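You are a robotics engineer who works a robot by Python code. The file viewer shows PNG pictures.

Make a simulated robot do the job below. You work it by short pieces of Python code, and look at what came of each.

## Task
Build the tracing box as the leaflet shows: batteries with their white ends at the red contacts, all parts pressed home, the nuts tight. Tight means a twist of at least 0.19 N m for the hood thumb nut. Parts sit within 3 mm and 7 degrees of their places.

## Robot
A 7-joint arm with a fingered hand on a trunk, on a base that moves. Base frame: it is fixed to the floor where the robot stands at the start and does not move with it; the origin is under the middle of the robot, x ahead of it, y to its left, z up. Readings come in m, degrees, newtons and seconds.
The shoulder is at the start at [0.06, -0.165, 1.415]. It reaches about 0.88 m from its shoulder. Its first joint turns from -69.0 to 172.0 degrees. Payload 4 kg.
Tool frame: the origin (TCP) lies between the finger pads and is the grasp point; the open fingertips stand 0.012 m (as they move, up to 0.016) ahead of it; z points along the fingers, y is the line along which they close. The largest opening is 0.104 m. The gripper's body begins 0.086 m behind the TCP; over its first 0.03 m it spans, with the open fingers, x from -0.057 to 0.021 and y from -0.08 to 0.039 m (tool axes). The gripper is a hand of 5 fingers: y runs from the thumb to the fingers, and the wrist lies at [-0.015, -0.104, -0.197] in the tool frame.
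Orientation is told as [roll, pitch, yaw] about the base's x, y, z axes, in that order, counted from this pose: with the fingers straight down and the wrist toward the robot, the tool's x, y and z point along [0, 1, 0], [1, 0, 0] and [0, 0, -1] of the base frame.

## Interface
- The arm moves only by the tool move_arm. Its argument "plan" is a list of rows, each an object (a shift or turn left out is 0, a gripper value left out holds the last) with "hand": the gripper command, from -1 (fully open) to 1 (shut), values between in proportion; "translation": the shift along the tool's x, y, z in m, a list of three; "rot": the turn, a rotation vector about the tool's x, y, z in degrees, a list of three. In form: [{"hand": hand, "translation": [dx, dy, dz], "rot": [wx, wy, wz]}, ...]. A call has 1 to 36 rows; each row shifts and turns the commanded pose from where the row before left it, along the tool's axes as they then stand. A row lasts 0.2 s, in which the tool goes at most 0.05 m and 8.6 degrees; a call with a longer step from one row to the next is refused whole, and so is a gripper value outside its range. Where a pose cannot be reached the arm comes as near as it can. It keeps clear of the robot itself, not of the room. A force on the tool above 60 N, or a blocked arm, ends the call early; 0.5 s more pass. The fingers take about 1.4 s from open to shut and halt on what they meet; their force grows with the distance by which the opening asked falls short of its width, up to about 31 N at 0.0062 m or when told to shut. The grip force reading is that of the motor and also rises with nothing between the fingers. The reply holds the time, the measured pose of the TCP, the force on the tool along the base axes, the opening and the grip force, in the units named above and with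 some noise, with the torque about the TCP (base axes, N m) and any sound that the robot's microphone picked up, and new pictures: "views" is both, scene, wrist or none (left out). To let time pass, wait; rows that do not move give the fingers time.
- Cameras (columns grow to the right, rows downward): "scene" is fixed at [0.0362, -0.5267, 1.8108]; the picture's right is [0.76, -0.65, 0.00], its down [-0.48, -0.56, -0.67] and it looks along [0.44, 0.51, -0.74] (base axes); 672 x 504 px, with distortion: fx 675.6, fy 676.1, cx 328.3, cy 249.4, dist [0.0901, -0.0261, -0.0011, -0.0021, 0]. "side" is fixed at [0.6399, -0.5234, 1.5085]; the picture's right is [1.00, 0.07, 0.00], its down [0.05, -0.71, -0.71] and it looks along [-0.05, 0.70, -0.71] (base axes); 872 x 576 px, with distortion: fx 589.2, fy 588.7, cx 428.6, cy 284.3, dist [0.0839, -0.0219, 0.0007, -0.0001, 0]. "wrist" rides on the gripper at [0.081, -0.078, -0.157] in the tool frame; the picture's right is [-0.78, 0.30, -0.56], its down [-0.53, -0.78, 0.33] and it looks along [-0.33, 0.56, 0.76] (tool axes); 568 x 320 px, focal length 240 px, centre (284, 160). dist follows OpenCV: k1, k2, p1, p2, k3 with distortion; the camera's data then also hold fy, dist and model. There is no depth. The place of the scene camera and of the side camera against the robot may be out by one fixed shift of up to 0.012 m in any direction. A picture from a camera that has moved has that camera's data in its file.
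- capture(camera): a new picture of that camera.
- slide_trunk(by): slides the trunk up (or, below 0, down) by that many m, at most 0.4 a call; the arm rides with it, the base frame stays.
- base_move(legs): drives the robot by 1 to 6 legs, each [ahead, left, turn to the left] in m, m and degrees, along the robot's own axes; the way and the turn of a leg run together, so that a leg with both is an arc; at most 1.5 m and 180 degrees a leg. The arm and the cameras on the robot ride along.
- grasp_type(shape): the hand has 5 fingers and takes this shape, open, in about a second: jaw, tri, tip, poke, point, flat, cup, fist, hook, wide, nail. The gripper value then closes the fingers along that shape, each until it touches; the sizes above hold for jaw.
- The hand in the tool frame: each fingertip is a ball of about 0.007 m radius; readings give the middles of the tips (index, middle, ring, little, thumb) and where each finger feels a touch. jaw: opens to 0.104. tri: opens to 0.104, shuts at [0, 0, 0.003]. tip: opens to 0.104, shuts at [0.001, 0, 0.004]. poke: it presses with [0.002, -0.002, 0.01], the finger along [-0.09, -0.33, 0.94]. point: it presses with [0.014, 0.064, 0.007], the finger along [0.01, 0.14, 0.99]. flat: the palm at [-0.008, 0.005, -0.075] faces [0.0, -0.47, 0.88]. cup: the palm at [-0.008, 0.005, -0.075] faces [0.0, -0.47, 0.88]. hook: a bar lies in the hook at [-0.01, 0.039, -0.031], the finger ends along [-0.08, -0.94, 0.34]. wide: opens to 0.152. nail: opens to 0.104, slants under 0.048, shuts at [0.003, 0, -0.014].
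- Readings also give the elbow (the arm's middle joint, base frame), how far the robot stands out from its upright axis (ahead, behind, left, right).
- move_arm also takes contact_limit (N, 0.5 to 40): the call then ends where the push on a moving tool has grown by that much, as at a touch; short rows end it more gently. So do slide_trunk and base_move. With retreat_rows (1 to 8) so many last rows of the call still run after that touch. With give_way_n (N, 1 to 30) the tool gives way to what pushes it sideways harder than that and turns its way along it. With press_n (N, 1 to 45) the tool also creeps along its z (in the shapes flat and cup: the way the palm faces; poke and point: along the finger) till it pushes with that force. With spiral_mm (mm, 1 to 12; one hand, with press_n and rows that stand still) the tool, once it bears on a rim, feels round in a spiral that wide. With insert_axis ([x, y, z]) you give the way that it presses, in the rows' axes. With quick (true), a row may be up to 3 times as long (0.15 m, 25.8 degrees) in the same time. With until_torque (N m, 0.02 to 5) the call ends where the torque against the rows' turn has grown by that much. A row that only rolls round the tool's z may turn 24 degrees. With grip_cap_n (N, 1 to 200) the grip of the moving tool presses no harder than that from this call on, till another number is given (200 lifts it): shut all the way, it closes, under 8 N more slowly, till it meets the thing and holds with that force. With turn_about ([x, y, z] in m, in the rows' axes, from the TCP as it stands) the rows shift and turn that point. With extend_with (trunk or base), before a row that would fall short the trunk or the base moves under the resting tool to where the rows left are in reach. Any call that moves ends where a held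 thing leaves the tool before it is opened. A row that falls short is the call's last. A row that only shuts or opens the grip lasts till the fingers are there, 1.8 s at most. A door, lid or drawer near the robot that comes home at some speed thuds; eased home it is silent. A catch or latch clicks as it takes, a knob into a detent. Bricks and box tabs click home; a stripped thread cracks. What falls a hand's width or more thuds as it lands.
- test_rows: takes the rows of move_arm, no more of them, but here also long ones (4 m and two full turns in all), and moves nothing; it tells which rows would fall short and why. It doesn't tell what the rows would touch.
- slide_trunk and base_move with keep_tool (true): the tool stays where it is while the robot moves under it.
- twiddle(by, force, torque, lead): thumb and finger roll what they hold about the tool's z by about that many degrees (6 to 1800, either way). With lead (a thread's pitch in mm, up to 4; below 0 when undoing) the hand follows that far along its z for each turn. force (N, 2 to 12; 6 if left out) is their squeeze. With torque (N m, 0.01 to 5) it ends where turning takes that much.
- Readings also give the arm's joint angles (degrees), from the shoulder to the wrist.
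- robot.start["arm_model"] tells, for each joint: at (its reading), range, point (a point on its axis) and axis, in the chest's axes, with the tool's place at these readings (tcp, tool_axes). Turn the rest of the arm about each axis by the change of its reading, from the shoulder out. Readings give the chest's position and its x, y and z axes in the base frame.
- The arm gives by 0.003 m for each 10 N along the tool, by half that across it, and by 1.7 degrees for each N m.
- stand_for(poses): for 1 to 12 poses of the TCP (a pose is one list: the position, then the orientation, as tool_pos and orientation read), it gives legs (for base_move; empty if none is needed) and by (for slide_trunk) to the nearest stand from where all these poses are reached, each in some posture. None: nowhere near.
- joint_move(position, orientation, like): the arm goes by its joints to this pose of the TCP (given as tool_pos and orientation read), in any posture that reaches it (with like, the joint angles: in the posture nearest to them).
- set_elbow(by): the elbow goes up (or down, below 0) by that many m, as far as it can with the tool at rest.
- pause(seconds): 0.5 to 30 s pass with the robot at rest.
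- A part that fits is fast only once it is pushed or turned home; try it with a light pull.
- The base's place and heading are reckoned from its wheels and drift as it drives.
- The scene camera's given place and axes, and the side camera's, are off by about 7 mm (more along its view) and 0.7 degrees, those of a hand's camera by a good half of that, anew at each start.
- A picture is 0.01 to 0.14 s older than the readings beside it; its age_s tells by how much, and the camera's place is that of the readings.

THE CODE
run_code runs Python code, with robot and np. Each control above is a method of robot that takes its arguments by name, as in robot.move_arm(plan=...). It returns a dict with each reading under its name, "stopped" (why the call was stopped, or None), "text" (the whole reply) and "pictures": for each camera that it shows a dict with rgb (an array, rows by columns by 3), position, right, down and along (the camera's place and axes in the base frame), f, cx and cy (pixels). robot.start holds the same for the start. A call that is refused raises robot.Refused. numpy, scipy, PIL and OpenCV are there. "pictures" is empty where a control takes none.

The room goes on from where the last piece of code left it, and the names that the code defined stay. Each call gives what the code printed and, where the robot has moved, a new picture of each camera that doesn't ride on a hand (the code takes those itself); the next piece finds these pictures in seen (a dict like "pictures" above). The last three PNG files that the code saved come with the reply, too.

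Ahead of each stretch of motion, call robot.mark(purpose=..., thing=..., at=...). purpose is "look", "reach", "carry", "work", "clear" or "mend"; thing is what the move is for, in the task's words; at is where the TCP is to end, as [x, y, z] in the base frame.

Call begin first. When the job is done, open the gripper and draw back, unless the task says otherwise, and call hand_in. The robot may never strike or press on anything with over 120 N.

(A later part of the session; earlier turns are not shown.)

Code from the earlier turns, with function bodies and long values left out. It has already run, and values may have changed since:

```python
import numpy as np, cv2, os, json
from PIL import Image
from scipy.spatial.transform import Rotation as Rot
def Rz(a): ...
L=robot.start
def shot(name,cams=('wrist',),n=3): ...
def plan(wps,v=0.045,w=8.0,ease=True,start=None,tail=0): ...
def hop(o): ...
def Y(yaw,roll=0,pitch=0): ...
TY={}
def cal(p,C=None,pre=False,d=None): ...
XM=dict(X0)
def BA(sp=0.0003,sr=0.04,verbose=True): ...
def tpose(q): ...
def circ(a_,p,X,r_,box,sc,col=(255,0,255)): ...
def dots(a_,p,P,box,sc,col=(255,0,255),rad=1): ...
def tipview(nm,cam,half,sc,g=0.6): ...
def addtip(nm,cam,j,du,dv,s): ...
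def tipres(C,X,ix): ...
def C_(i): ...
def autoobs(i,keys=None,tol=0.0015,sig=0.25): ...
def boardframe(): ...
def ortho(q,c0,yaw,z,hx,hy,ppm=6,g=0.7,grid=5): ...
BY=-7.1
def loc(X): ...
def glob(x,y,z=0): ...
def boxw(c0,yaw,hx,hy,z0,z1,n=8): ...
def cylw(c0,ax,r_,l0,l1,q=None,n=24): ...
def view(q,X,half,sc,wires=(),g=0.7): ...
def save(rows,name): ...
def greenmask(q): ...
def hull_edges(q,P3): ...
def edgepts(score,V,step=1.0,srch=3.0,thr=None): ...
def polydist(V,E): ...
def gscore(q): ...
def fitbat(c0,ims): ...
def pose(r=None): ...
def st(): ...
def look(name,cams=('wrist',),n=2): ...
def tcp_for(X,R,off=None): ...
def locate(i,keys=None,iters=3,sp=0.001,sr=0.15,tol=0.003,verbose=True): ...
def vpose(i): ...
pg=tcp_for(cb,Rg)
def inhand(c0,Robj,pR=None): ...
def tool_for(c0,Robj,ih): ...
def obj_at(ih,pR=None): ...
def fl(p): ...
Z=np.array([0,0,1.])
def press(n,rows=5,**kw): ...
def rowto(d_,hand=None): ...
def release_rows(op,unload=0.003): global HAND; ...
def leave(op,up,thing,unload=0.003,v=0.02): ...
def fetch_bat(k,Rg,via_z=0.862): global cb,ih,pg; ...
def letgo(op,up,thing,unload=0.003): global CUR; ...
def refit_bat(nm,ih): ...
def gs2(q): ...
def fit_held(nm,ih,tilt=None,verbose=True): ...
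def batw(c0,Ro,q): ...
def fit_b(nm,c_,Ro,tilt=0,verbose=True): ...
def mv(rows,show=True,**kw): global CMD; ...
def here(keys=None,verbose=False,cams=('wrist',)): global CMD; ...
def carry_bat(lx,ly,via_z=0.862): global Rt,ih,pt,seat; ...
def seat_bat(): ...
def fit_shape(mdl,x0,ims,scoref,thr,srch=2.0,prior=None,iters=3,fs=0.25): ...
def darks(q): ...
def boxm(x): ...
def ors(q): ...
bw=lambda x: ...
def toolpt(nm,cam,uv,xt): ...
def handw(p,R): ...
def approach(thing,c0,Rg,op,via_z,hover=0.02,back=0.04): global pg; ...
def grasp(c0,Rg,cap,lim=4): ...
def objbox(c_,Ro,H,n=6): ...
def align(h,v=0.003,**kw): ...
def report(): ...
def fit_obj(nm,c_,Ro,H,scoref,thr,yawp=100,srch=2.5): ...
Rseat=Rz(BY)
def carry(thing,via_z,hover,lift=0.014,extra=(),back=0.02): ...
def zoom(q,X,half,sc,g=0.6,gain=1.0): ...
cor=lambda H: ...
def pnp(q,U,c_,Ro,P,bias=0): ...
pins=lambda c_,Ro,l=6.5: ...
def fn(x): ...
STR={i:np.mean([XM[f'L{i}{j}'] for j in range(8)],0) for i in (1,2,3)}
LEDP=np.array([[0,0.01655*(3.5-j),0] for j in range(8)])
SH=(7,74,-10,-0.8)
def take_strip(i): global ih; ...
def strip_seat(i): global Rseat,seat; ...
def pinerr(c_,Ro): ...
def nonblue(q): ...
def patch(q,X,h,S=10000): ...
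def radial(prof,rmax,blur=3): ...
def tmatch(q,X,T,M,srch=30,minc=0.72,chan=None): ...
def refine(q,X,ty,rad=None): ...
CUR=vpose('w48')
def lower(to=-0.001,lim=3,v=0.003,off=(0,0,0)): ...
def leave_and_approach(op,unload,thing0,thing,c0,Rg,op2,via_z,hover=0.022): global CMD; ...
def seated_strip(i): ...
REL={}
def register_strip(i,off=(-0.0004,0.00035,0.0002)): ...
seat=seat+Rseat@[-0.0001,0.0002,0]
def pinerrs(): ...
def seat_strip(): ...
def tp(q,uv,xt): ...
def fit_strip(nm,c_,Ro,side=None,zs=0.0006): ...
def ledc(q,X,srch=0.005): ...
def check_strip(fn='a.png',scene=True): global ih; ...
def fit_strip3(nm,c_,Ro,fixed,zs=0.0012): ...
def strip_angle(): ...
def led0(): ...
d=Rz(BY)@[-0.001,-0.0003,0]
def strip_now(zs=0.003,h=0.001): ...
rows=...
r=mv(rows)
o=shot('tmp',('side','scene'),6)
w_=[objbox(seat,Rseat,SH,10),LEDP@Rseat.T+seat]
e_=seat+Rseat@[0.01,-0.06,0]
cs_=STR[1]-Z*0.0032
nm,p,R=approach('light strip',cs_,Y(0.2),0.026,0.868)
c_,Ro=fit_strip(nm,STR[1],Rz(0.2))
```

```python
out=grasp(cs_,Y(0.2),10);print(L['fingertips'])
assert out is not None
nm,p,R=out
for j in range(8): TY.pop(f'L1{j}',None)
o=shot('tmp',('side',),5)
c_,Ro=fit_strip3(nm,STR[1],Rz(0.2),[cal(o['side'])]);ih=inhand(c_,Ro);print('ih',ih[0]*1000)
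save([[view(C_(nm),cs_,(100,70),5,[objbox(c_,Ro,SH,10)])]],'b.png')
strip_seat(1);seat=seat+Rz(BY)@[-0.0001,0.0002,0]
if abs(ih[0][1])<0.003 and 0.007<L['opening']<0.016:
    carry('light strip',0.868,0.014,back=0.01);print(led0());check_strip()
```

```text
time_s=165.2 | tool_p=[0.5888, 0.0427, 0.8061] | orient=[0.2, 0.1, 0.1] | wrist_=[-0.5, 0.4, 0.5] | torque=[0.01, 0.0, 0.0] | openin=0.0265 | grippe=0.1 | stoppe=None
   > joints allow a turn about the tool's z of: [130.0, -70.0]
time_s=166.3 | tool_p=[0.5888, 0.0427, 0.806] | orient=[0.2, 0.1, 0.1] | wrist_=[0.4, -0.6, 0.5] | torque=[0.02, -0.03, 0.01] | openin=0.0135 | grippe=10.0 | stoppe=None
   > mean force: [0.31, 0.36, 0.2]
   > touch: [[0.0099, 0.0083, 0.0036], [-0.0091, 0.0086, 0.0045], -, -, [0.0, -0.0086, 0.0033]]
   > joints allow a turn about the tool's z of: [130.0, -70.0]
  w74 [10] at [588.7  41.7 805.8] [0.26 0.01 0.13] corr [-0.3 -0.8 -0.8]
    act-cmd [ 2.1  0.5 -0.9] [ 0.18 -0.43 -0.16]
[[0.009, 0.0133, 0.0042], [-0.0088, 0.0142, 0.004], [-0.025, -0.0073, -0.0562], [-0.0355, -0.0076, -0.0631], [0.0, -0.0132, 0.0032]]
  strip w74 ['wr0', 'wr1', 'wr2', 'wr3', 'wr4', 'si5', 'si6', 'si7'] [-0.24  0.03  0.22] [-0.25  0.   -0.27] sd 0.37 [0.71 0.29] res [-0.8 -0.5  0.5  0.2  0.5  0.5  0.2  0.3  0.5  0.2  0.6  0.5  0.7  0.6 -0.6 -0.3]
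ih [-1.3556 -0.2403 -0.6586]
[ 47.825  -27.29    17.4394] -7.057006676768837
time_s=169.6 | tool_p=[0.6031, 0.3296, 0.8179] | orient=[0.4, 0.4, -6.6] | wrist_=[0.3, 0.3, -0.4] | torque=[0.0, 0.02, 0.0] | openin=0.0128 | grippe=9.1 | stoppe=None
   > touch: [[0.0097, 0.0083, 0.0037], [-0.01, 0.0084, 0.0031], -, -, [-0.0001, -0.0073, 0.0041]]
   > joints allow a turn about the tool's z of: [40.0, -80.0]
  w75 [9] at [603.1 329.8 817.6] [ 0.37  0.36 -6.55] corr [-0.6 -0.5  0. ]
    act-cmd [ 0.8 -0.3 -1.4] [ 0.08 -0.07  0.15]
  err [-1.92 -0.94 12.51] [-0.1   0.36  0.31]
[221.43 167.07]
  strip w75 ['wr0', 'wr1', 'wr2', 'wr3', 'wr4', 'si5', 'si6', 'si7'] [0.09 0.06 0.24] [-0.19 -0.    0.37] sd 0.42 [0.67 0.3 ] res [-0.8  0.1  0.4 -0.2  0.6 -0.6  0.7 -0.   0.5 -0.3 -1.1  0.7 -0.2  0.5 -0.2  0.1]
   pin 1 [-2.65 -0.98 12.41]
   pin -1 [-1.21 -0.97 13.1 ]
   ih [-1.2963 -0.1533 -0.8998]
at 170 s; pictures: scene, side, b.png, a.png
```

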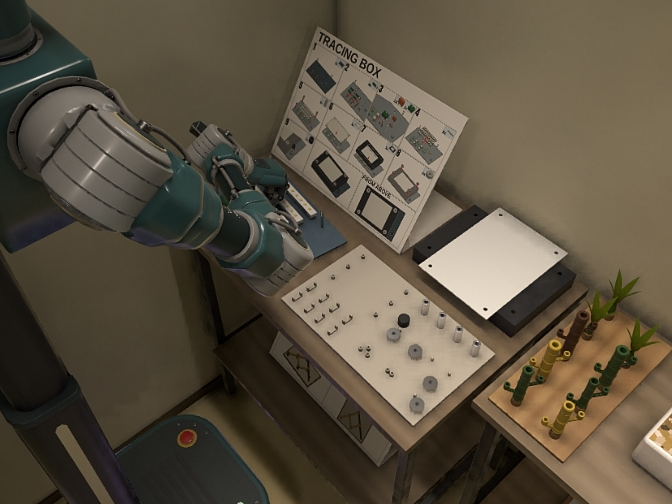

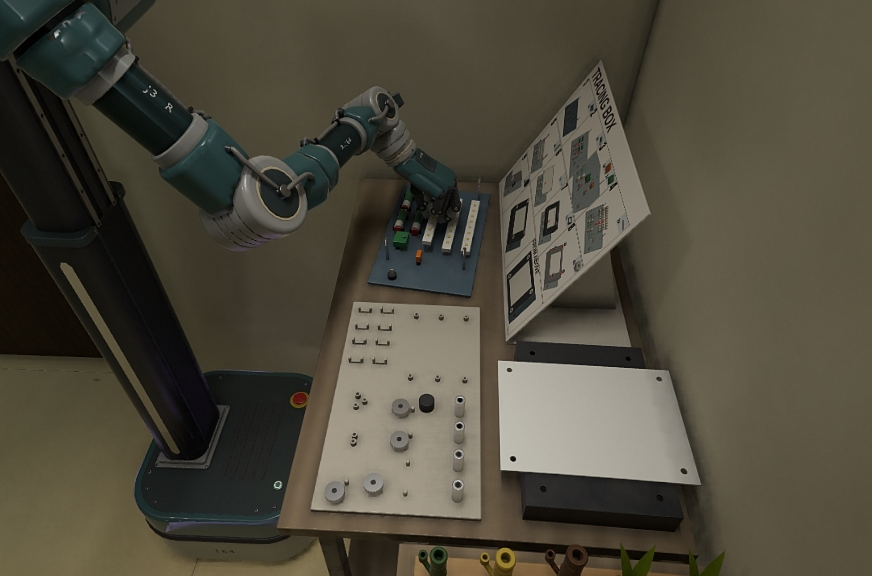

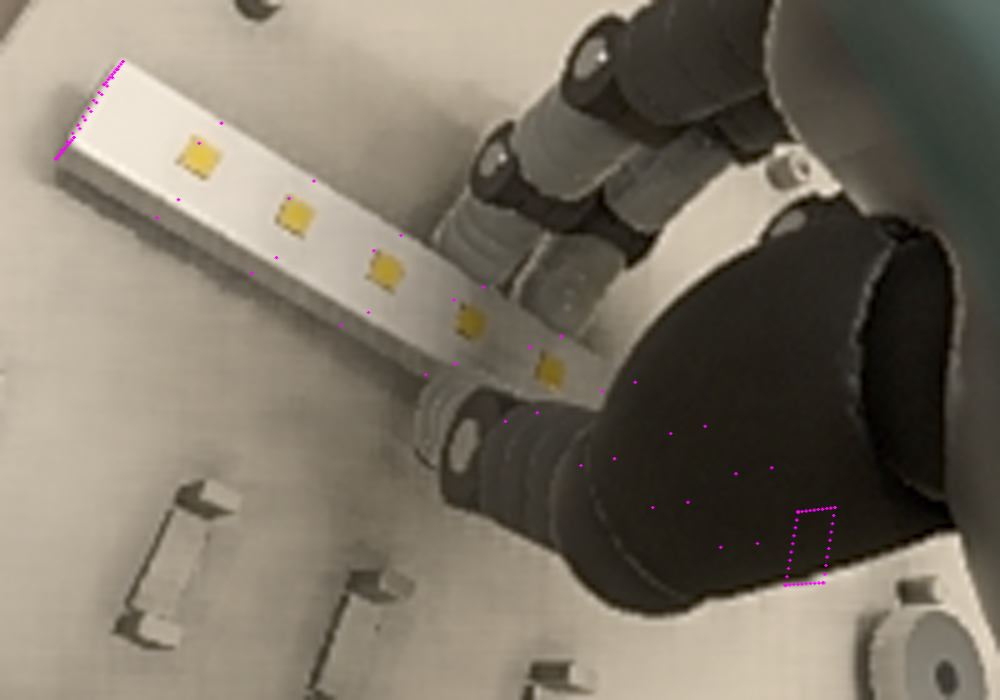

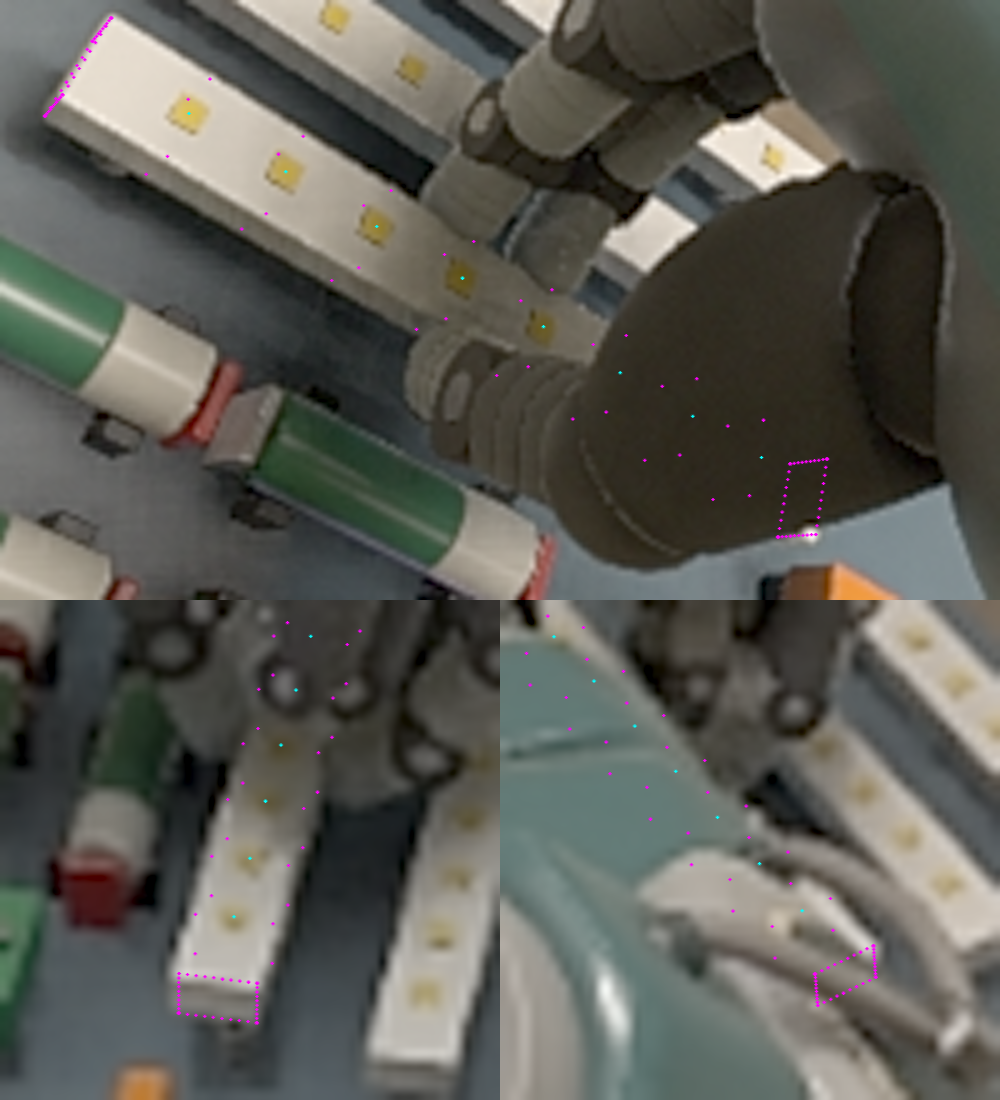

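```python
align(0.009,v=0.004); print(led0()); check_strip(); pe=pinerrs()
if np.abs(pe[:,:2]).max()<1.5:
    nm,e_=lower(lim=3); print(led0()); check_strip()
```

```text
time_s=170.3 | tool_p=[0.6061, 0.3308, 0.8157] | orient=[0.5, -0.2, -7.2] | wrist_=[-0.3, -1.0, -0.9] | torque=[-0.04, -0.02, 0.0] | openin=0.0128 | grippe=9.9 | stoppe=None
   > touch: [[0.0091, 0.0083, 0.0037], [-0.009, 0.008, 0.0028], -, -, [-0.0002, -0.0085, 0.0032]]
   > joints allow a turn about the tool's z of: [40.0, -80.0]
  w76 [8] at [604.3 331.3 815.4] [ 0.49 -0.22 -7.16] corr [-1.1 -0.2 -0.7]
    act-cmd [0.1 0.6 0.3] [-0.15 -0.27  0.21]
  err [-0.84  0.79 10.61] [-0.24 -0.21  0.06]
[221.42 167.06]
  strip w76 ['wr0', 'wr1', 'wr2', 'wr3', 'wr4', 'si5', 'si6', 'si7'] [ 0.18 -0.08 -0.81] [0.7  0.   0.07] sd 0.41 [0.68 0.3 ] res [ 0.1 -0.   0.1  0.2 -0.3 -0.1  0.1  0.1 -0.2 -0.2 -0.3  0.1 -0.6 -0.3  0.6 -0.1]
   pin 1 [-0.74  0.85 10.32]
   pin -1 [-0.45  0.85  9.29]
   ih [-1.3816  0.0251 -0.0906]
time_s=171.5 | tool_p=[0.6048, 0.3309, 0.8121] | orient=[0.1, 0.3, -7.7] | wrist_=[-1.7, 0.2, -0.2] | torque=[0.01, 0.05, 0.06] | openin=0.0127 | grippe=10.4 | stoppe=stopped in row 3: the force on the tool changed by as much as was asked; the commanded pose now lies on the row's line, as far along as the tool got
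   > touch: [[0.0091, 0.0085, 0.0047], [-0.0095, 0.0076, 0.0023], -, -, [0.0008, -0.0072, 0.0031]]
   > joints allow a turn about the tool's z of: [40.0, -80.0]
   > stopped in row 3: the force on the tool changed by as much as was asked; the commanded pose now lies on the row's line, as far along as the tool got
  w77 [9] at [605.7 331.  811.8] [ 0.1   0.14 -7.61] corr [ 0.3 -0.1 -0.2]
    cmd reset
  err [0.7  0.62 6.24] [ 0.12  0.12 -0.31]
[221.41 167.94]
  strip w77 ['wr0', 'wr1', 'wr2', 'wr3', 'wr4', 'si5', 'si6', 'si7'] [-0.23 -0.18 -0.13] [0.45 0.   0.52] sd 0.41 [0.7 0.3] res [-0.1  0.2  0.3 -0.1 -0.4 -0.3  0.   0.1 -0.1 -0.  -0.5  0.6 -0.1 -0.7  0.1  0.3]
   pin 1 [0.22 0.59 6.69]
   pin -1 [0.65 0.6  5.52]
   ih [-1.5592 -0.2052  0.0441]
at 171 s; pictures: scene, side, a.png
```

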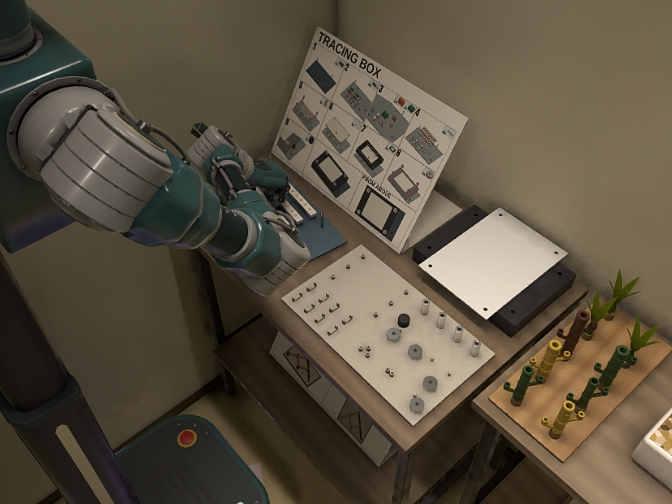

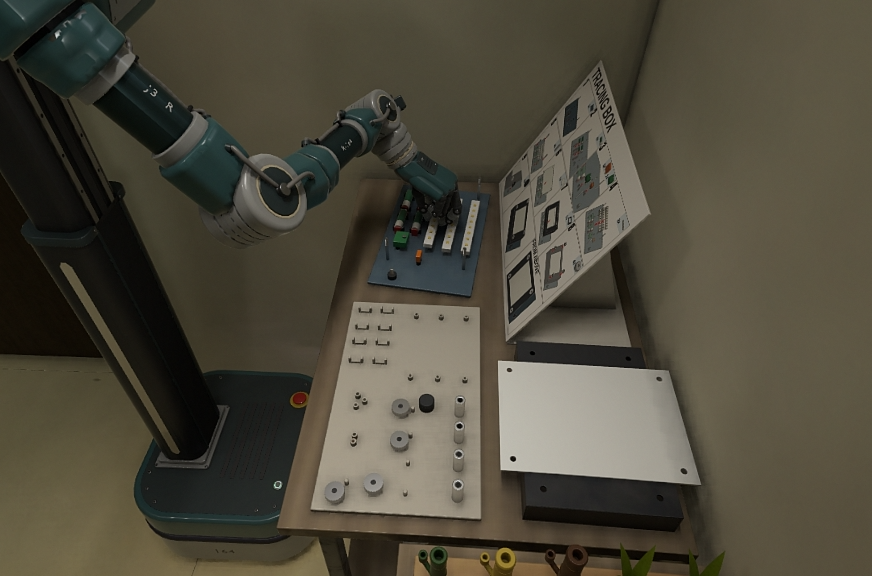

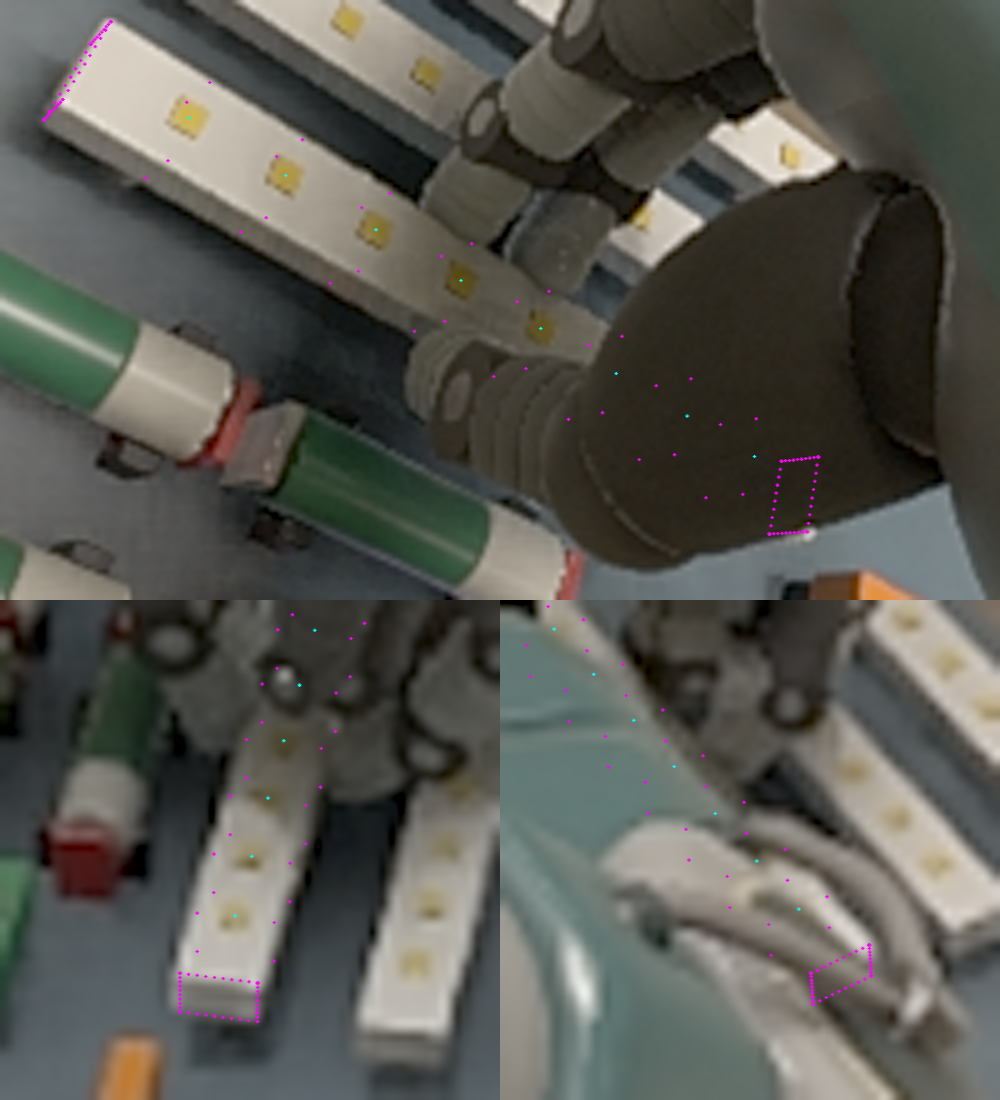

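```python
robot.mark(purpose='work',thing='light strip',at=fl(tool_for(seat,Rseat,ih)[0]+Z*0.003))
p,R=CUR
r=mv([{'hand':1.0},rowto(Rz(BY)@[-0.0008,-0.0004,0])]+[{'hand':1.0} for i in range(4)],press_n=13,insert_axis=fl(R.T@[0,0,-1.]),grip_cap_n=15)
nm,e_=report();check_strip()
```

```text
time_s=172.8 | tool_p=[0.6055, 0.3319, 0.8095] | orient=[0.4, -0.1, -7.5] | wrist_=[-2.6, -0.9, 12.1] | torque=[-0.02, 0.04, 0.02] | openin=0.0133 | grippe=14.7 | stoppe=None
   > mean force: [-2.82, 0.15, 11.33]
   > touch: [[0.008, 0.0077, 0.0024], [-0.0085, 0.0119, 0.003], -, -, [-0.0005, -0.0079, 0.0029]]
   > joints allow a turn about the tool's z of: [40.0, -80.0]
  w78 [9] at [605.5 331.2 808.4] [ 0.41 -0.18 -7.49] corr [-0.2 -0.3 -0.9]
    cmd reset
  err [0.26 0.55 2.67] [ 0.83 -0.29  0.33]
  strip w78 ['wr0', 'wr1', 'wr2', 'wr3', 'wr4', 'si5', 'si6', 'si7'] [-0.23 -0.16  1.36] [-0.61  0.   -0.1 ] sd 0.41 [0.69 0.29] res [ 0.2  0.2 -0.1 -0.2 -0.3  0.  -0.1 -0.1 -0.1 -0.2  0.1  0.2 -0.1 -0.2 -0.   0.1]
   pin 1 [-0.16  0.43  4.28]
   pin -1 [0.33 0.43 3.77]
   ih [-1.7341 -0.4325 -1.3131]
at 173 s; pictures: scene, side, a.png
```

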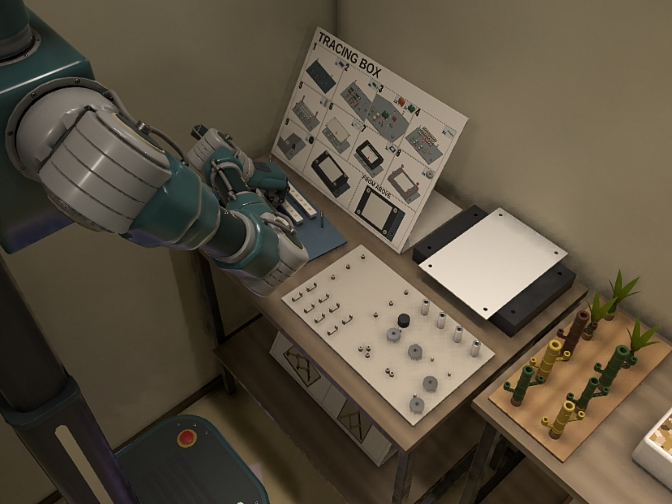

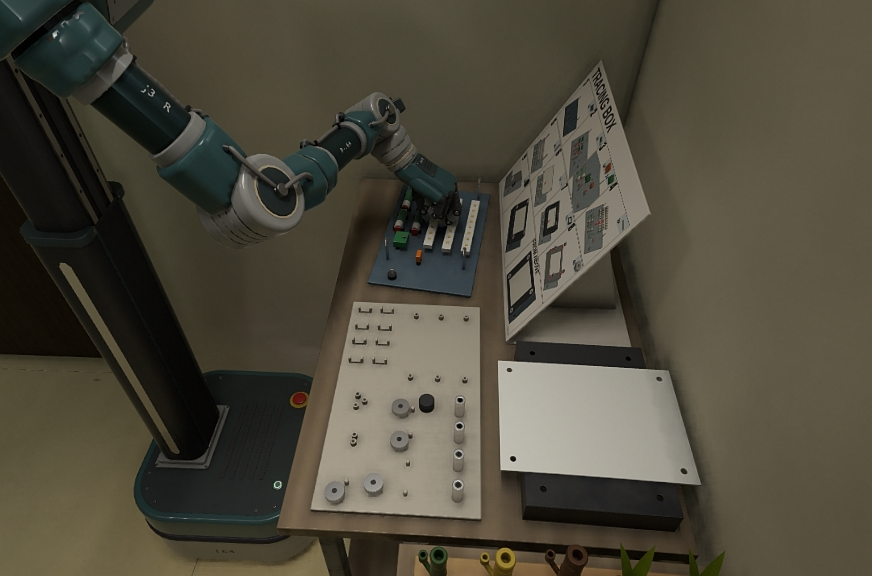

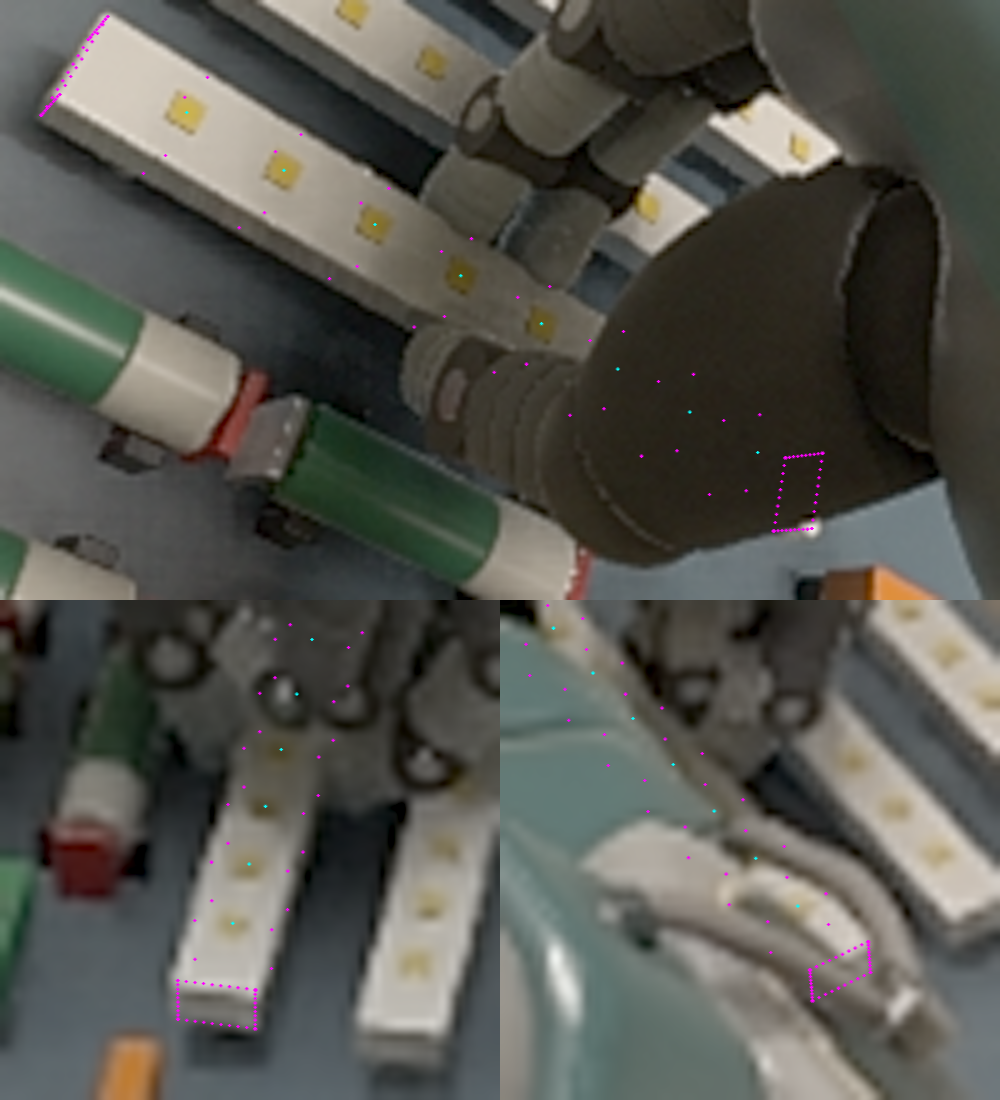

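```python
p,R=CUR
Rp=Y(BY);pt=np.r_[seat[:2]+(Rz(BY)@[-0.0036,-0.003,0])[:2],0.8235]
robot.mark(purpose='work',thing='light strip',at=fl(np.r_[pt[:2],0.8155]))
HAND=1.0
rows=[rowto(Z*0.004+Rz(BY)@[-0.0003,0,0]),{'hand':hop(0.018)}];HAND=hop(0.018)
rows+=plan([(np.r_[p[:2],0.816],R,None,0.009),(pt,Rp,None,0.01)],start=(p,R),ease=False)+[{'hand':1.0}];HAND=1.0
CMD=None
r=mv(rows,grip_cap_n=20);print(L['fingertips']);nm=strip_now(h=0.004)
```

```text
time_s=175.3 | tool_p=[0.6015, 0.325, 0.82] | orient=[-0.3, 0.3, -7.1] | wrist_=[2.6, -1.6, 1.8] | torque=[-0.04, -0.05, -0.07] | openin=0.0025 | grippe=20.5 | stoppe=None
   > touch: [[0.0103, 0.0062, 0.0075], -, -, -, -]
   > joints allow a turn about the tool's z of: [40.0, -80.0]
[[0.0089, 0.0085, 0.0044], [-0.0091, 0.0063, 0.002], [-0.0253, -0.0071, -0.0577], [-0.0369, -0.0077, -0.0645], [0.0012, 0.0009, 0.0003]]
  w79 [11] at [602.  325.3 820.4] [-0.33  0.22 -7.13] corr [-0.3 -0.1  0.4]
    cmd reset
[-2.2331 -4.1618 14.6592]
  strip w79 ['wr0', 'wr1', 'wr2', 'wr3', 'wr4', 'si5', 'si6', 'si7'] [-3.    0.16  0.02] [0.27 0.   0.31] sd 0.45 [0.71 0.29] res [ 0.  -0.   0.2  0.3 -0.6 -1.   0.1 -0.1  0.7  5.2 -0.1  0.1  0.3 -0.3  0.1  0.1]
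[-3.0025  0.1528  4.0225] [ 0.2687 -0.0333  0.3118]
at 175 s; pictures: scene, side, a.png
```

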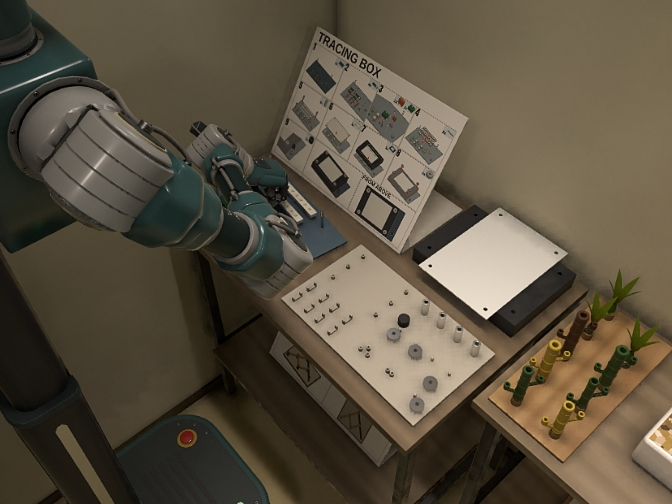

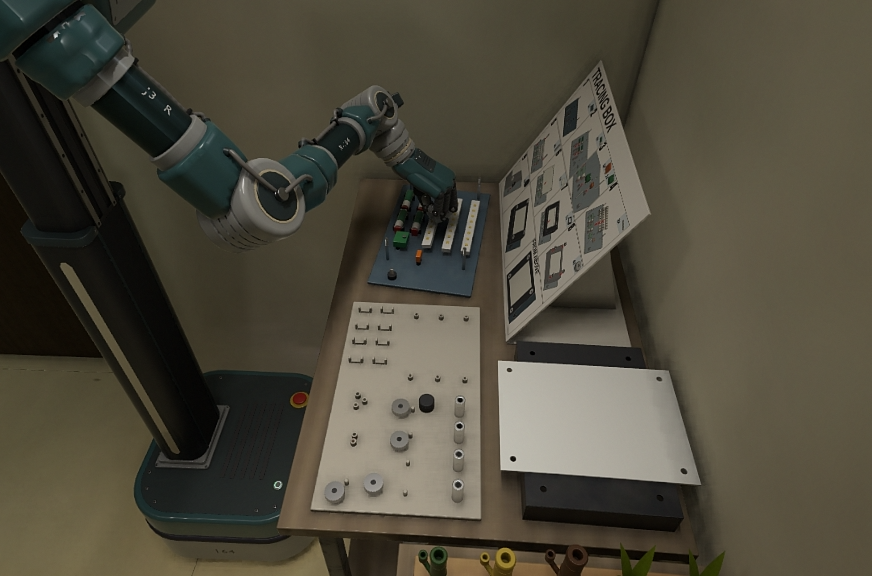

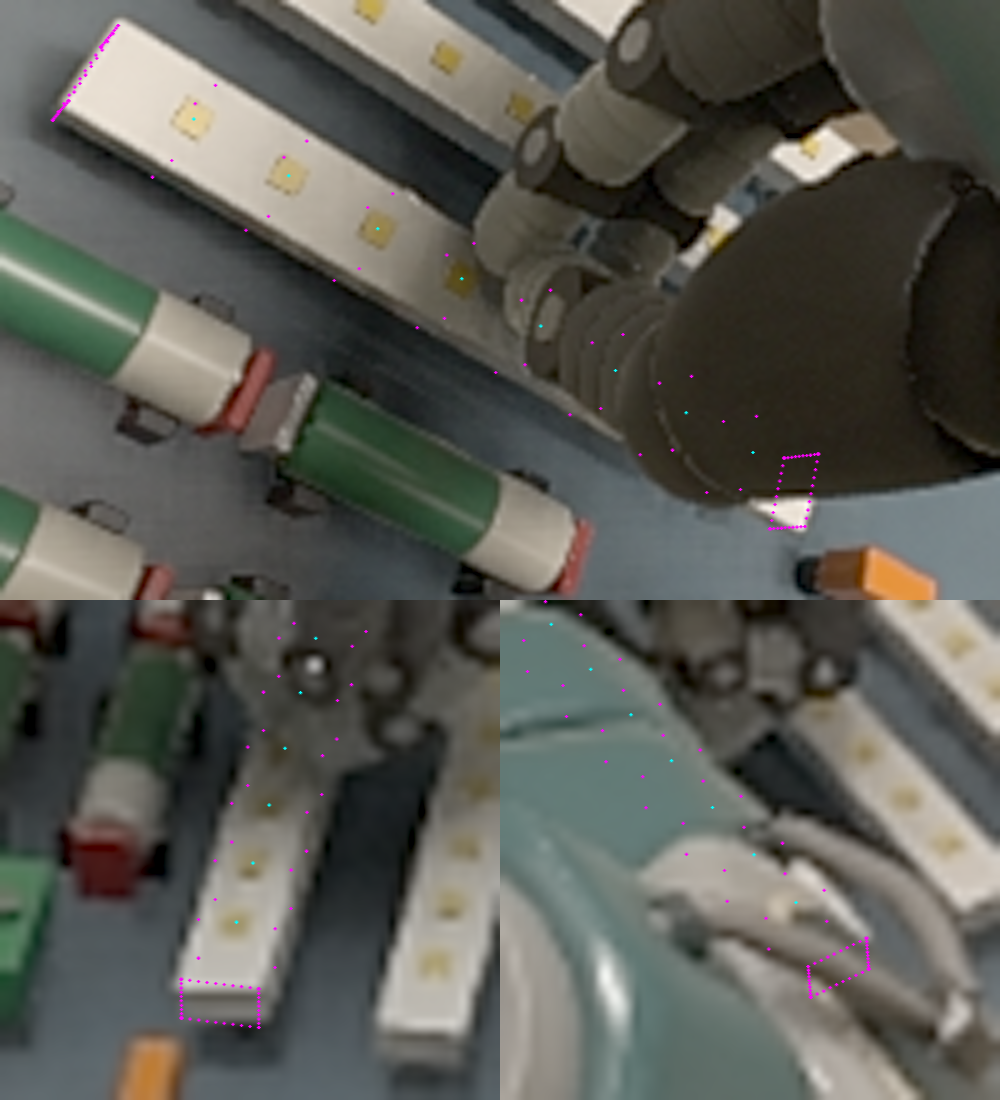

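```python
robot.mark(purpose='mend',thing='light strip',at=fl(CUR[0]+Z*0.003))
r=mv([rowto(Z*0.0035),rowto(Rz(BY)@[-0.0025,0,0]),{'hand':1.0}]);print(L['fingertips']);nm=strip_now(h=0.004)
```

```text
time_s=176.4 | tool_p=[0.5989, 0.3279, 0.8224] | orient=[-0.4, 0.4, -7.1] | wrist_=[0.1, -0.4, -0.3] | torque=[0.01, 0.0, 0.0] | openin=0.0 | grippe=20.6 | stoppe=None
   > joints allow a turn about the tool's z of: [40.0, -80.0]
[[0.0091, 0.0054, 0.0047], [-0.0099, 0.0032, 0.0019], [-0.0253, -0.0071, -0.0577], [-0.0361, -0.0081, -0.0653], [-0.0003, 0.001, 0.001]]
  w80 [10] at [598.5 326.5 823.5] [-0.34  0.35 -7.  ] corr [-0.3 -1.   0.6]
    act-cmd [-1.   1.  -0.3] [-0.    0.13  0.13]
[-5.8823 -3.3334 17.8414]
  strip w80 ['wr0', 'wr1', 'wr2', 'wr3', 'si5', 'si6', 'si7'] [-2.22  0.03  0.15] [-0.15 -0.    0.07] sd 0.47 [0.72 0.3 ] res [-0.4 -0.3  0.1  0.2  0.2 -0.   1.7 -0.2 -0.3  0.4 -0.2  0.9  0.1 -0.5]
[-2.22    0.0251  4.149 ] [-0.1451  0.018   0.0659]
at 176 s; pictures: scene, side, a.png
```

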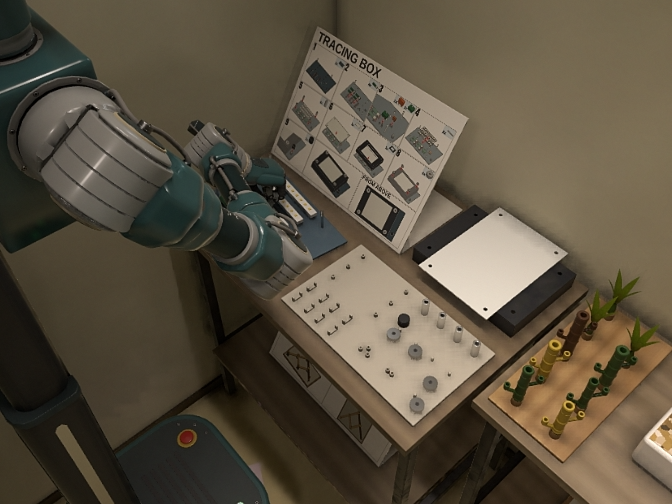

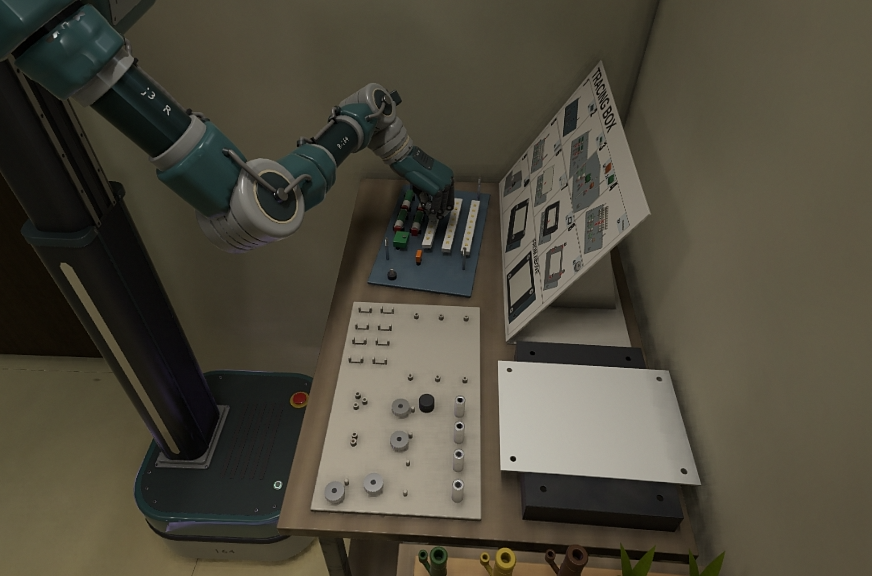

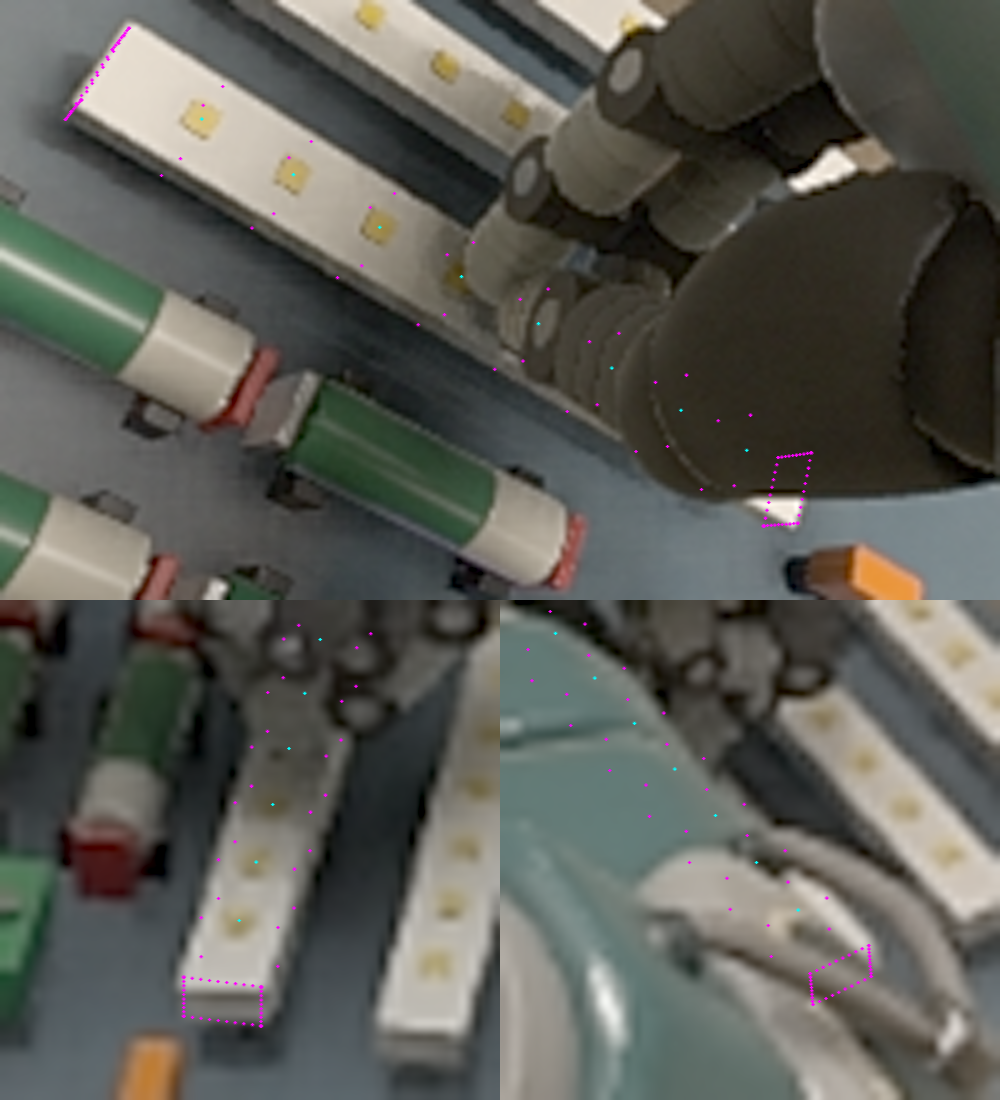

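```python
p,R=CUR
robot.mark(purpose='work',thing='light strip',at=fl(np.r_[p[:2],0.8155]))
d=Rz(BY)@[0.0006,0,0]
r=mv([rowto(-Z*0.003),rowto(d),rowto(d)]+[{'hand':1.0} for i in range(7)],press_n=24,insert_axis=fl(R.T@[0,0,-1.]))
nm=strip_now();print('snap' in r['text'])
```

```text
time_s=178.5 | tool_p=[0.6042, 0.3256, 0.8152] | orient=[0.2, -0.6, -7.2] | wrist_=[2.2, -3.9, 22.6] | torque=[0.1, -0.17, -0.07] | openin=0.0 | grippe=20.2 | stoppe=None
   > mean force: [1.9, -3.47, 22.19]
   > touch: [[0.0066, 0.005, 0.0082], -, -, -, -]
   > joints allow a turn about the tool's z of: [40.0, -80.0]
   > heard: snap
  w81 [8] at [603.7 326.8 815.5] [ 0.21 -0.66 -7.23] corr [-0.3  0.4  0.3]
    cmd reset
[-0.7169 -2.4594  9.7892]
  strip w81 ['wr0', 'wr1', 'wr2', 'si5', 'si6', 'si7'] [ 0.98  0.11 -0.71] [-0.18 -0.    0.05] sd 0.45 [0.7  0.31] res [ 0.   0.2 -0.1 -0.1  0.  -0.4 -0.2 -0.3 -0.9  0.2  0.5  0. ]
[0.9786 0.1145 0.2865] [-0.1812  0.0224  0.0549]
True
at 179 s; pictures: scene, side, a.png
```

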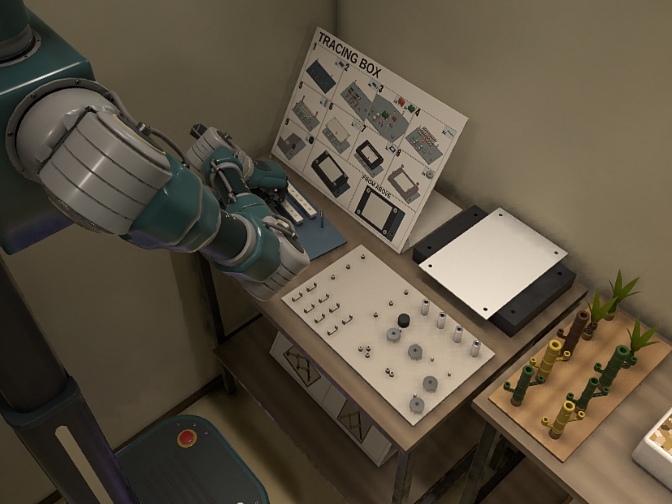

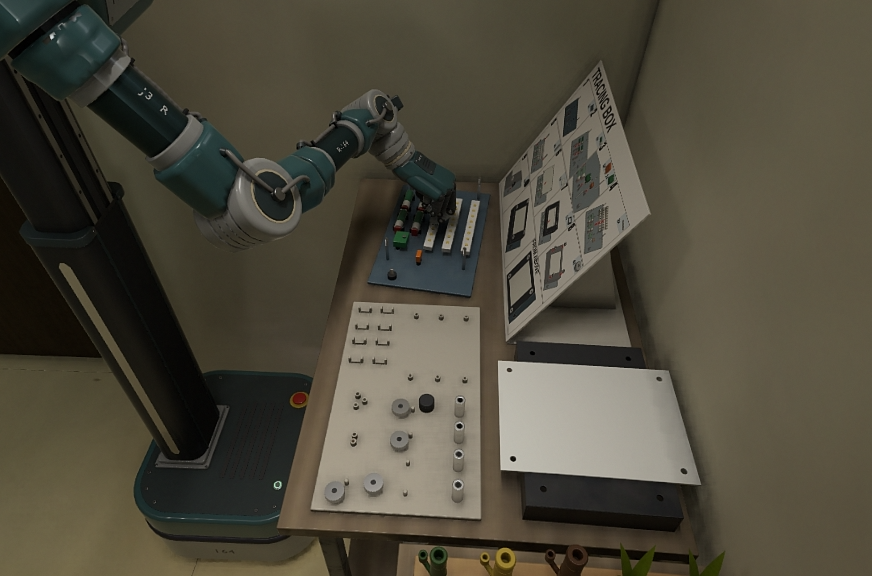

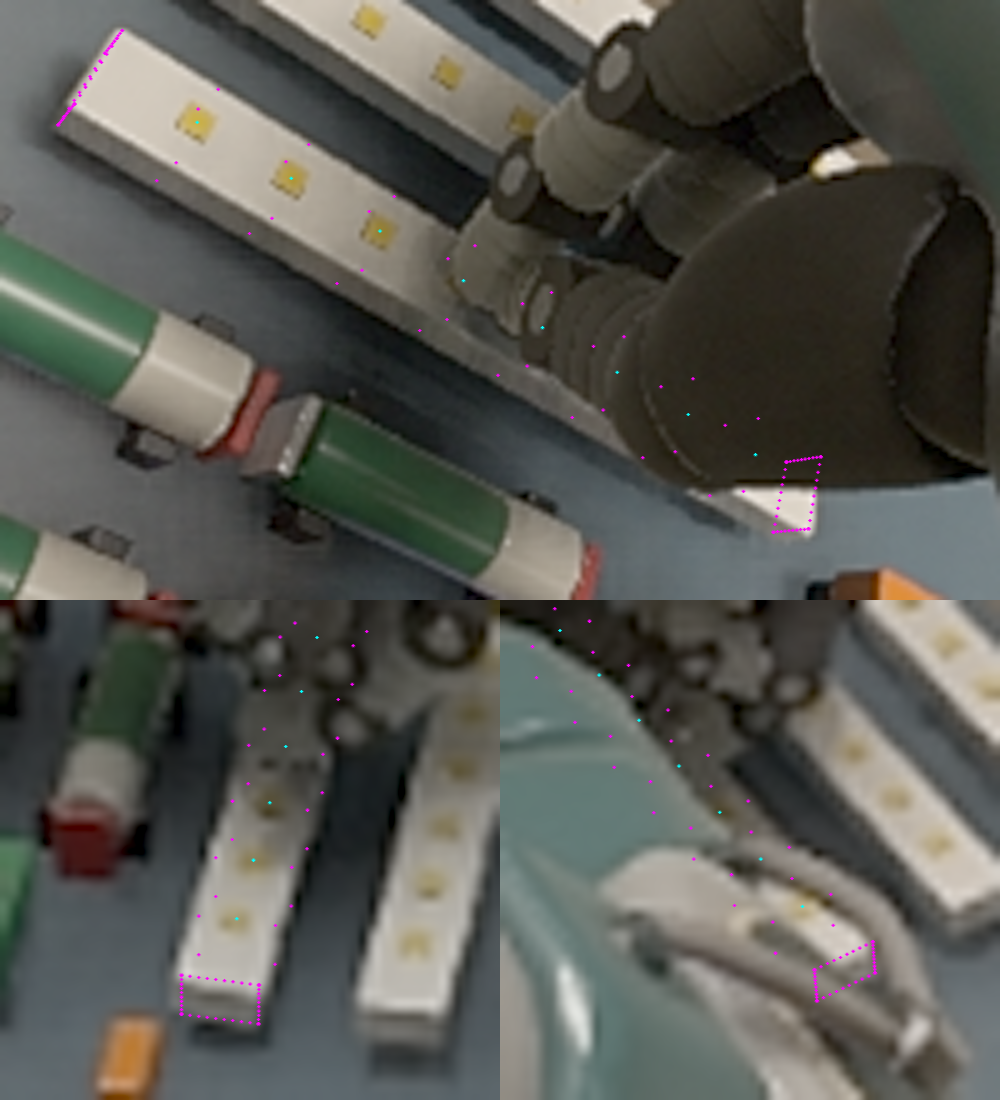

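```python
import os
o=shot('tmp',('side','scene'),8)
qs,qc=cal(o['side']),cal(o['scene'])
X=(XM['sp2']+XM['sp3'])/2-Z*0.015
save([[view(qs,X,(40,70),7,[],g=0.7),view(qc,X,(50,50),8,[],g=0.7)]],'a.png')
A=np.clip(np.asarray(o['scene']['rgb'])[20:260,265:475]/255,0,1)**0.8*255
Image.fromarray(cv2.resize(A.astype(np.uint8),None,fx=5,fy=5,interpolation=cv2.INTER_CUBIC)).save('b.png')
```

```text
at 179 s; pictures: a.png, b.png
```

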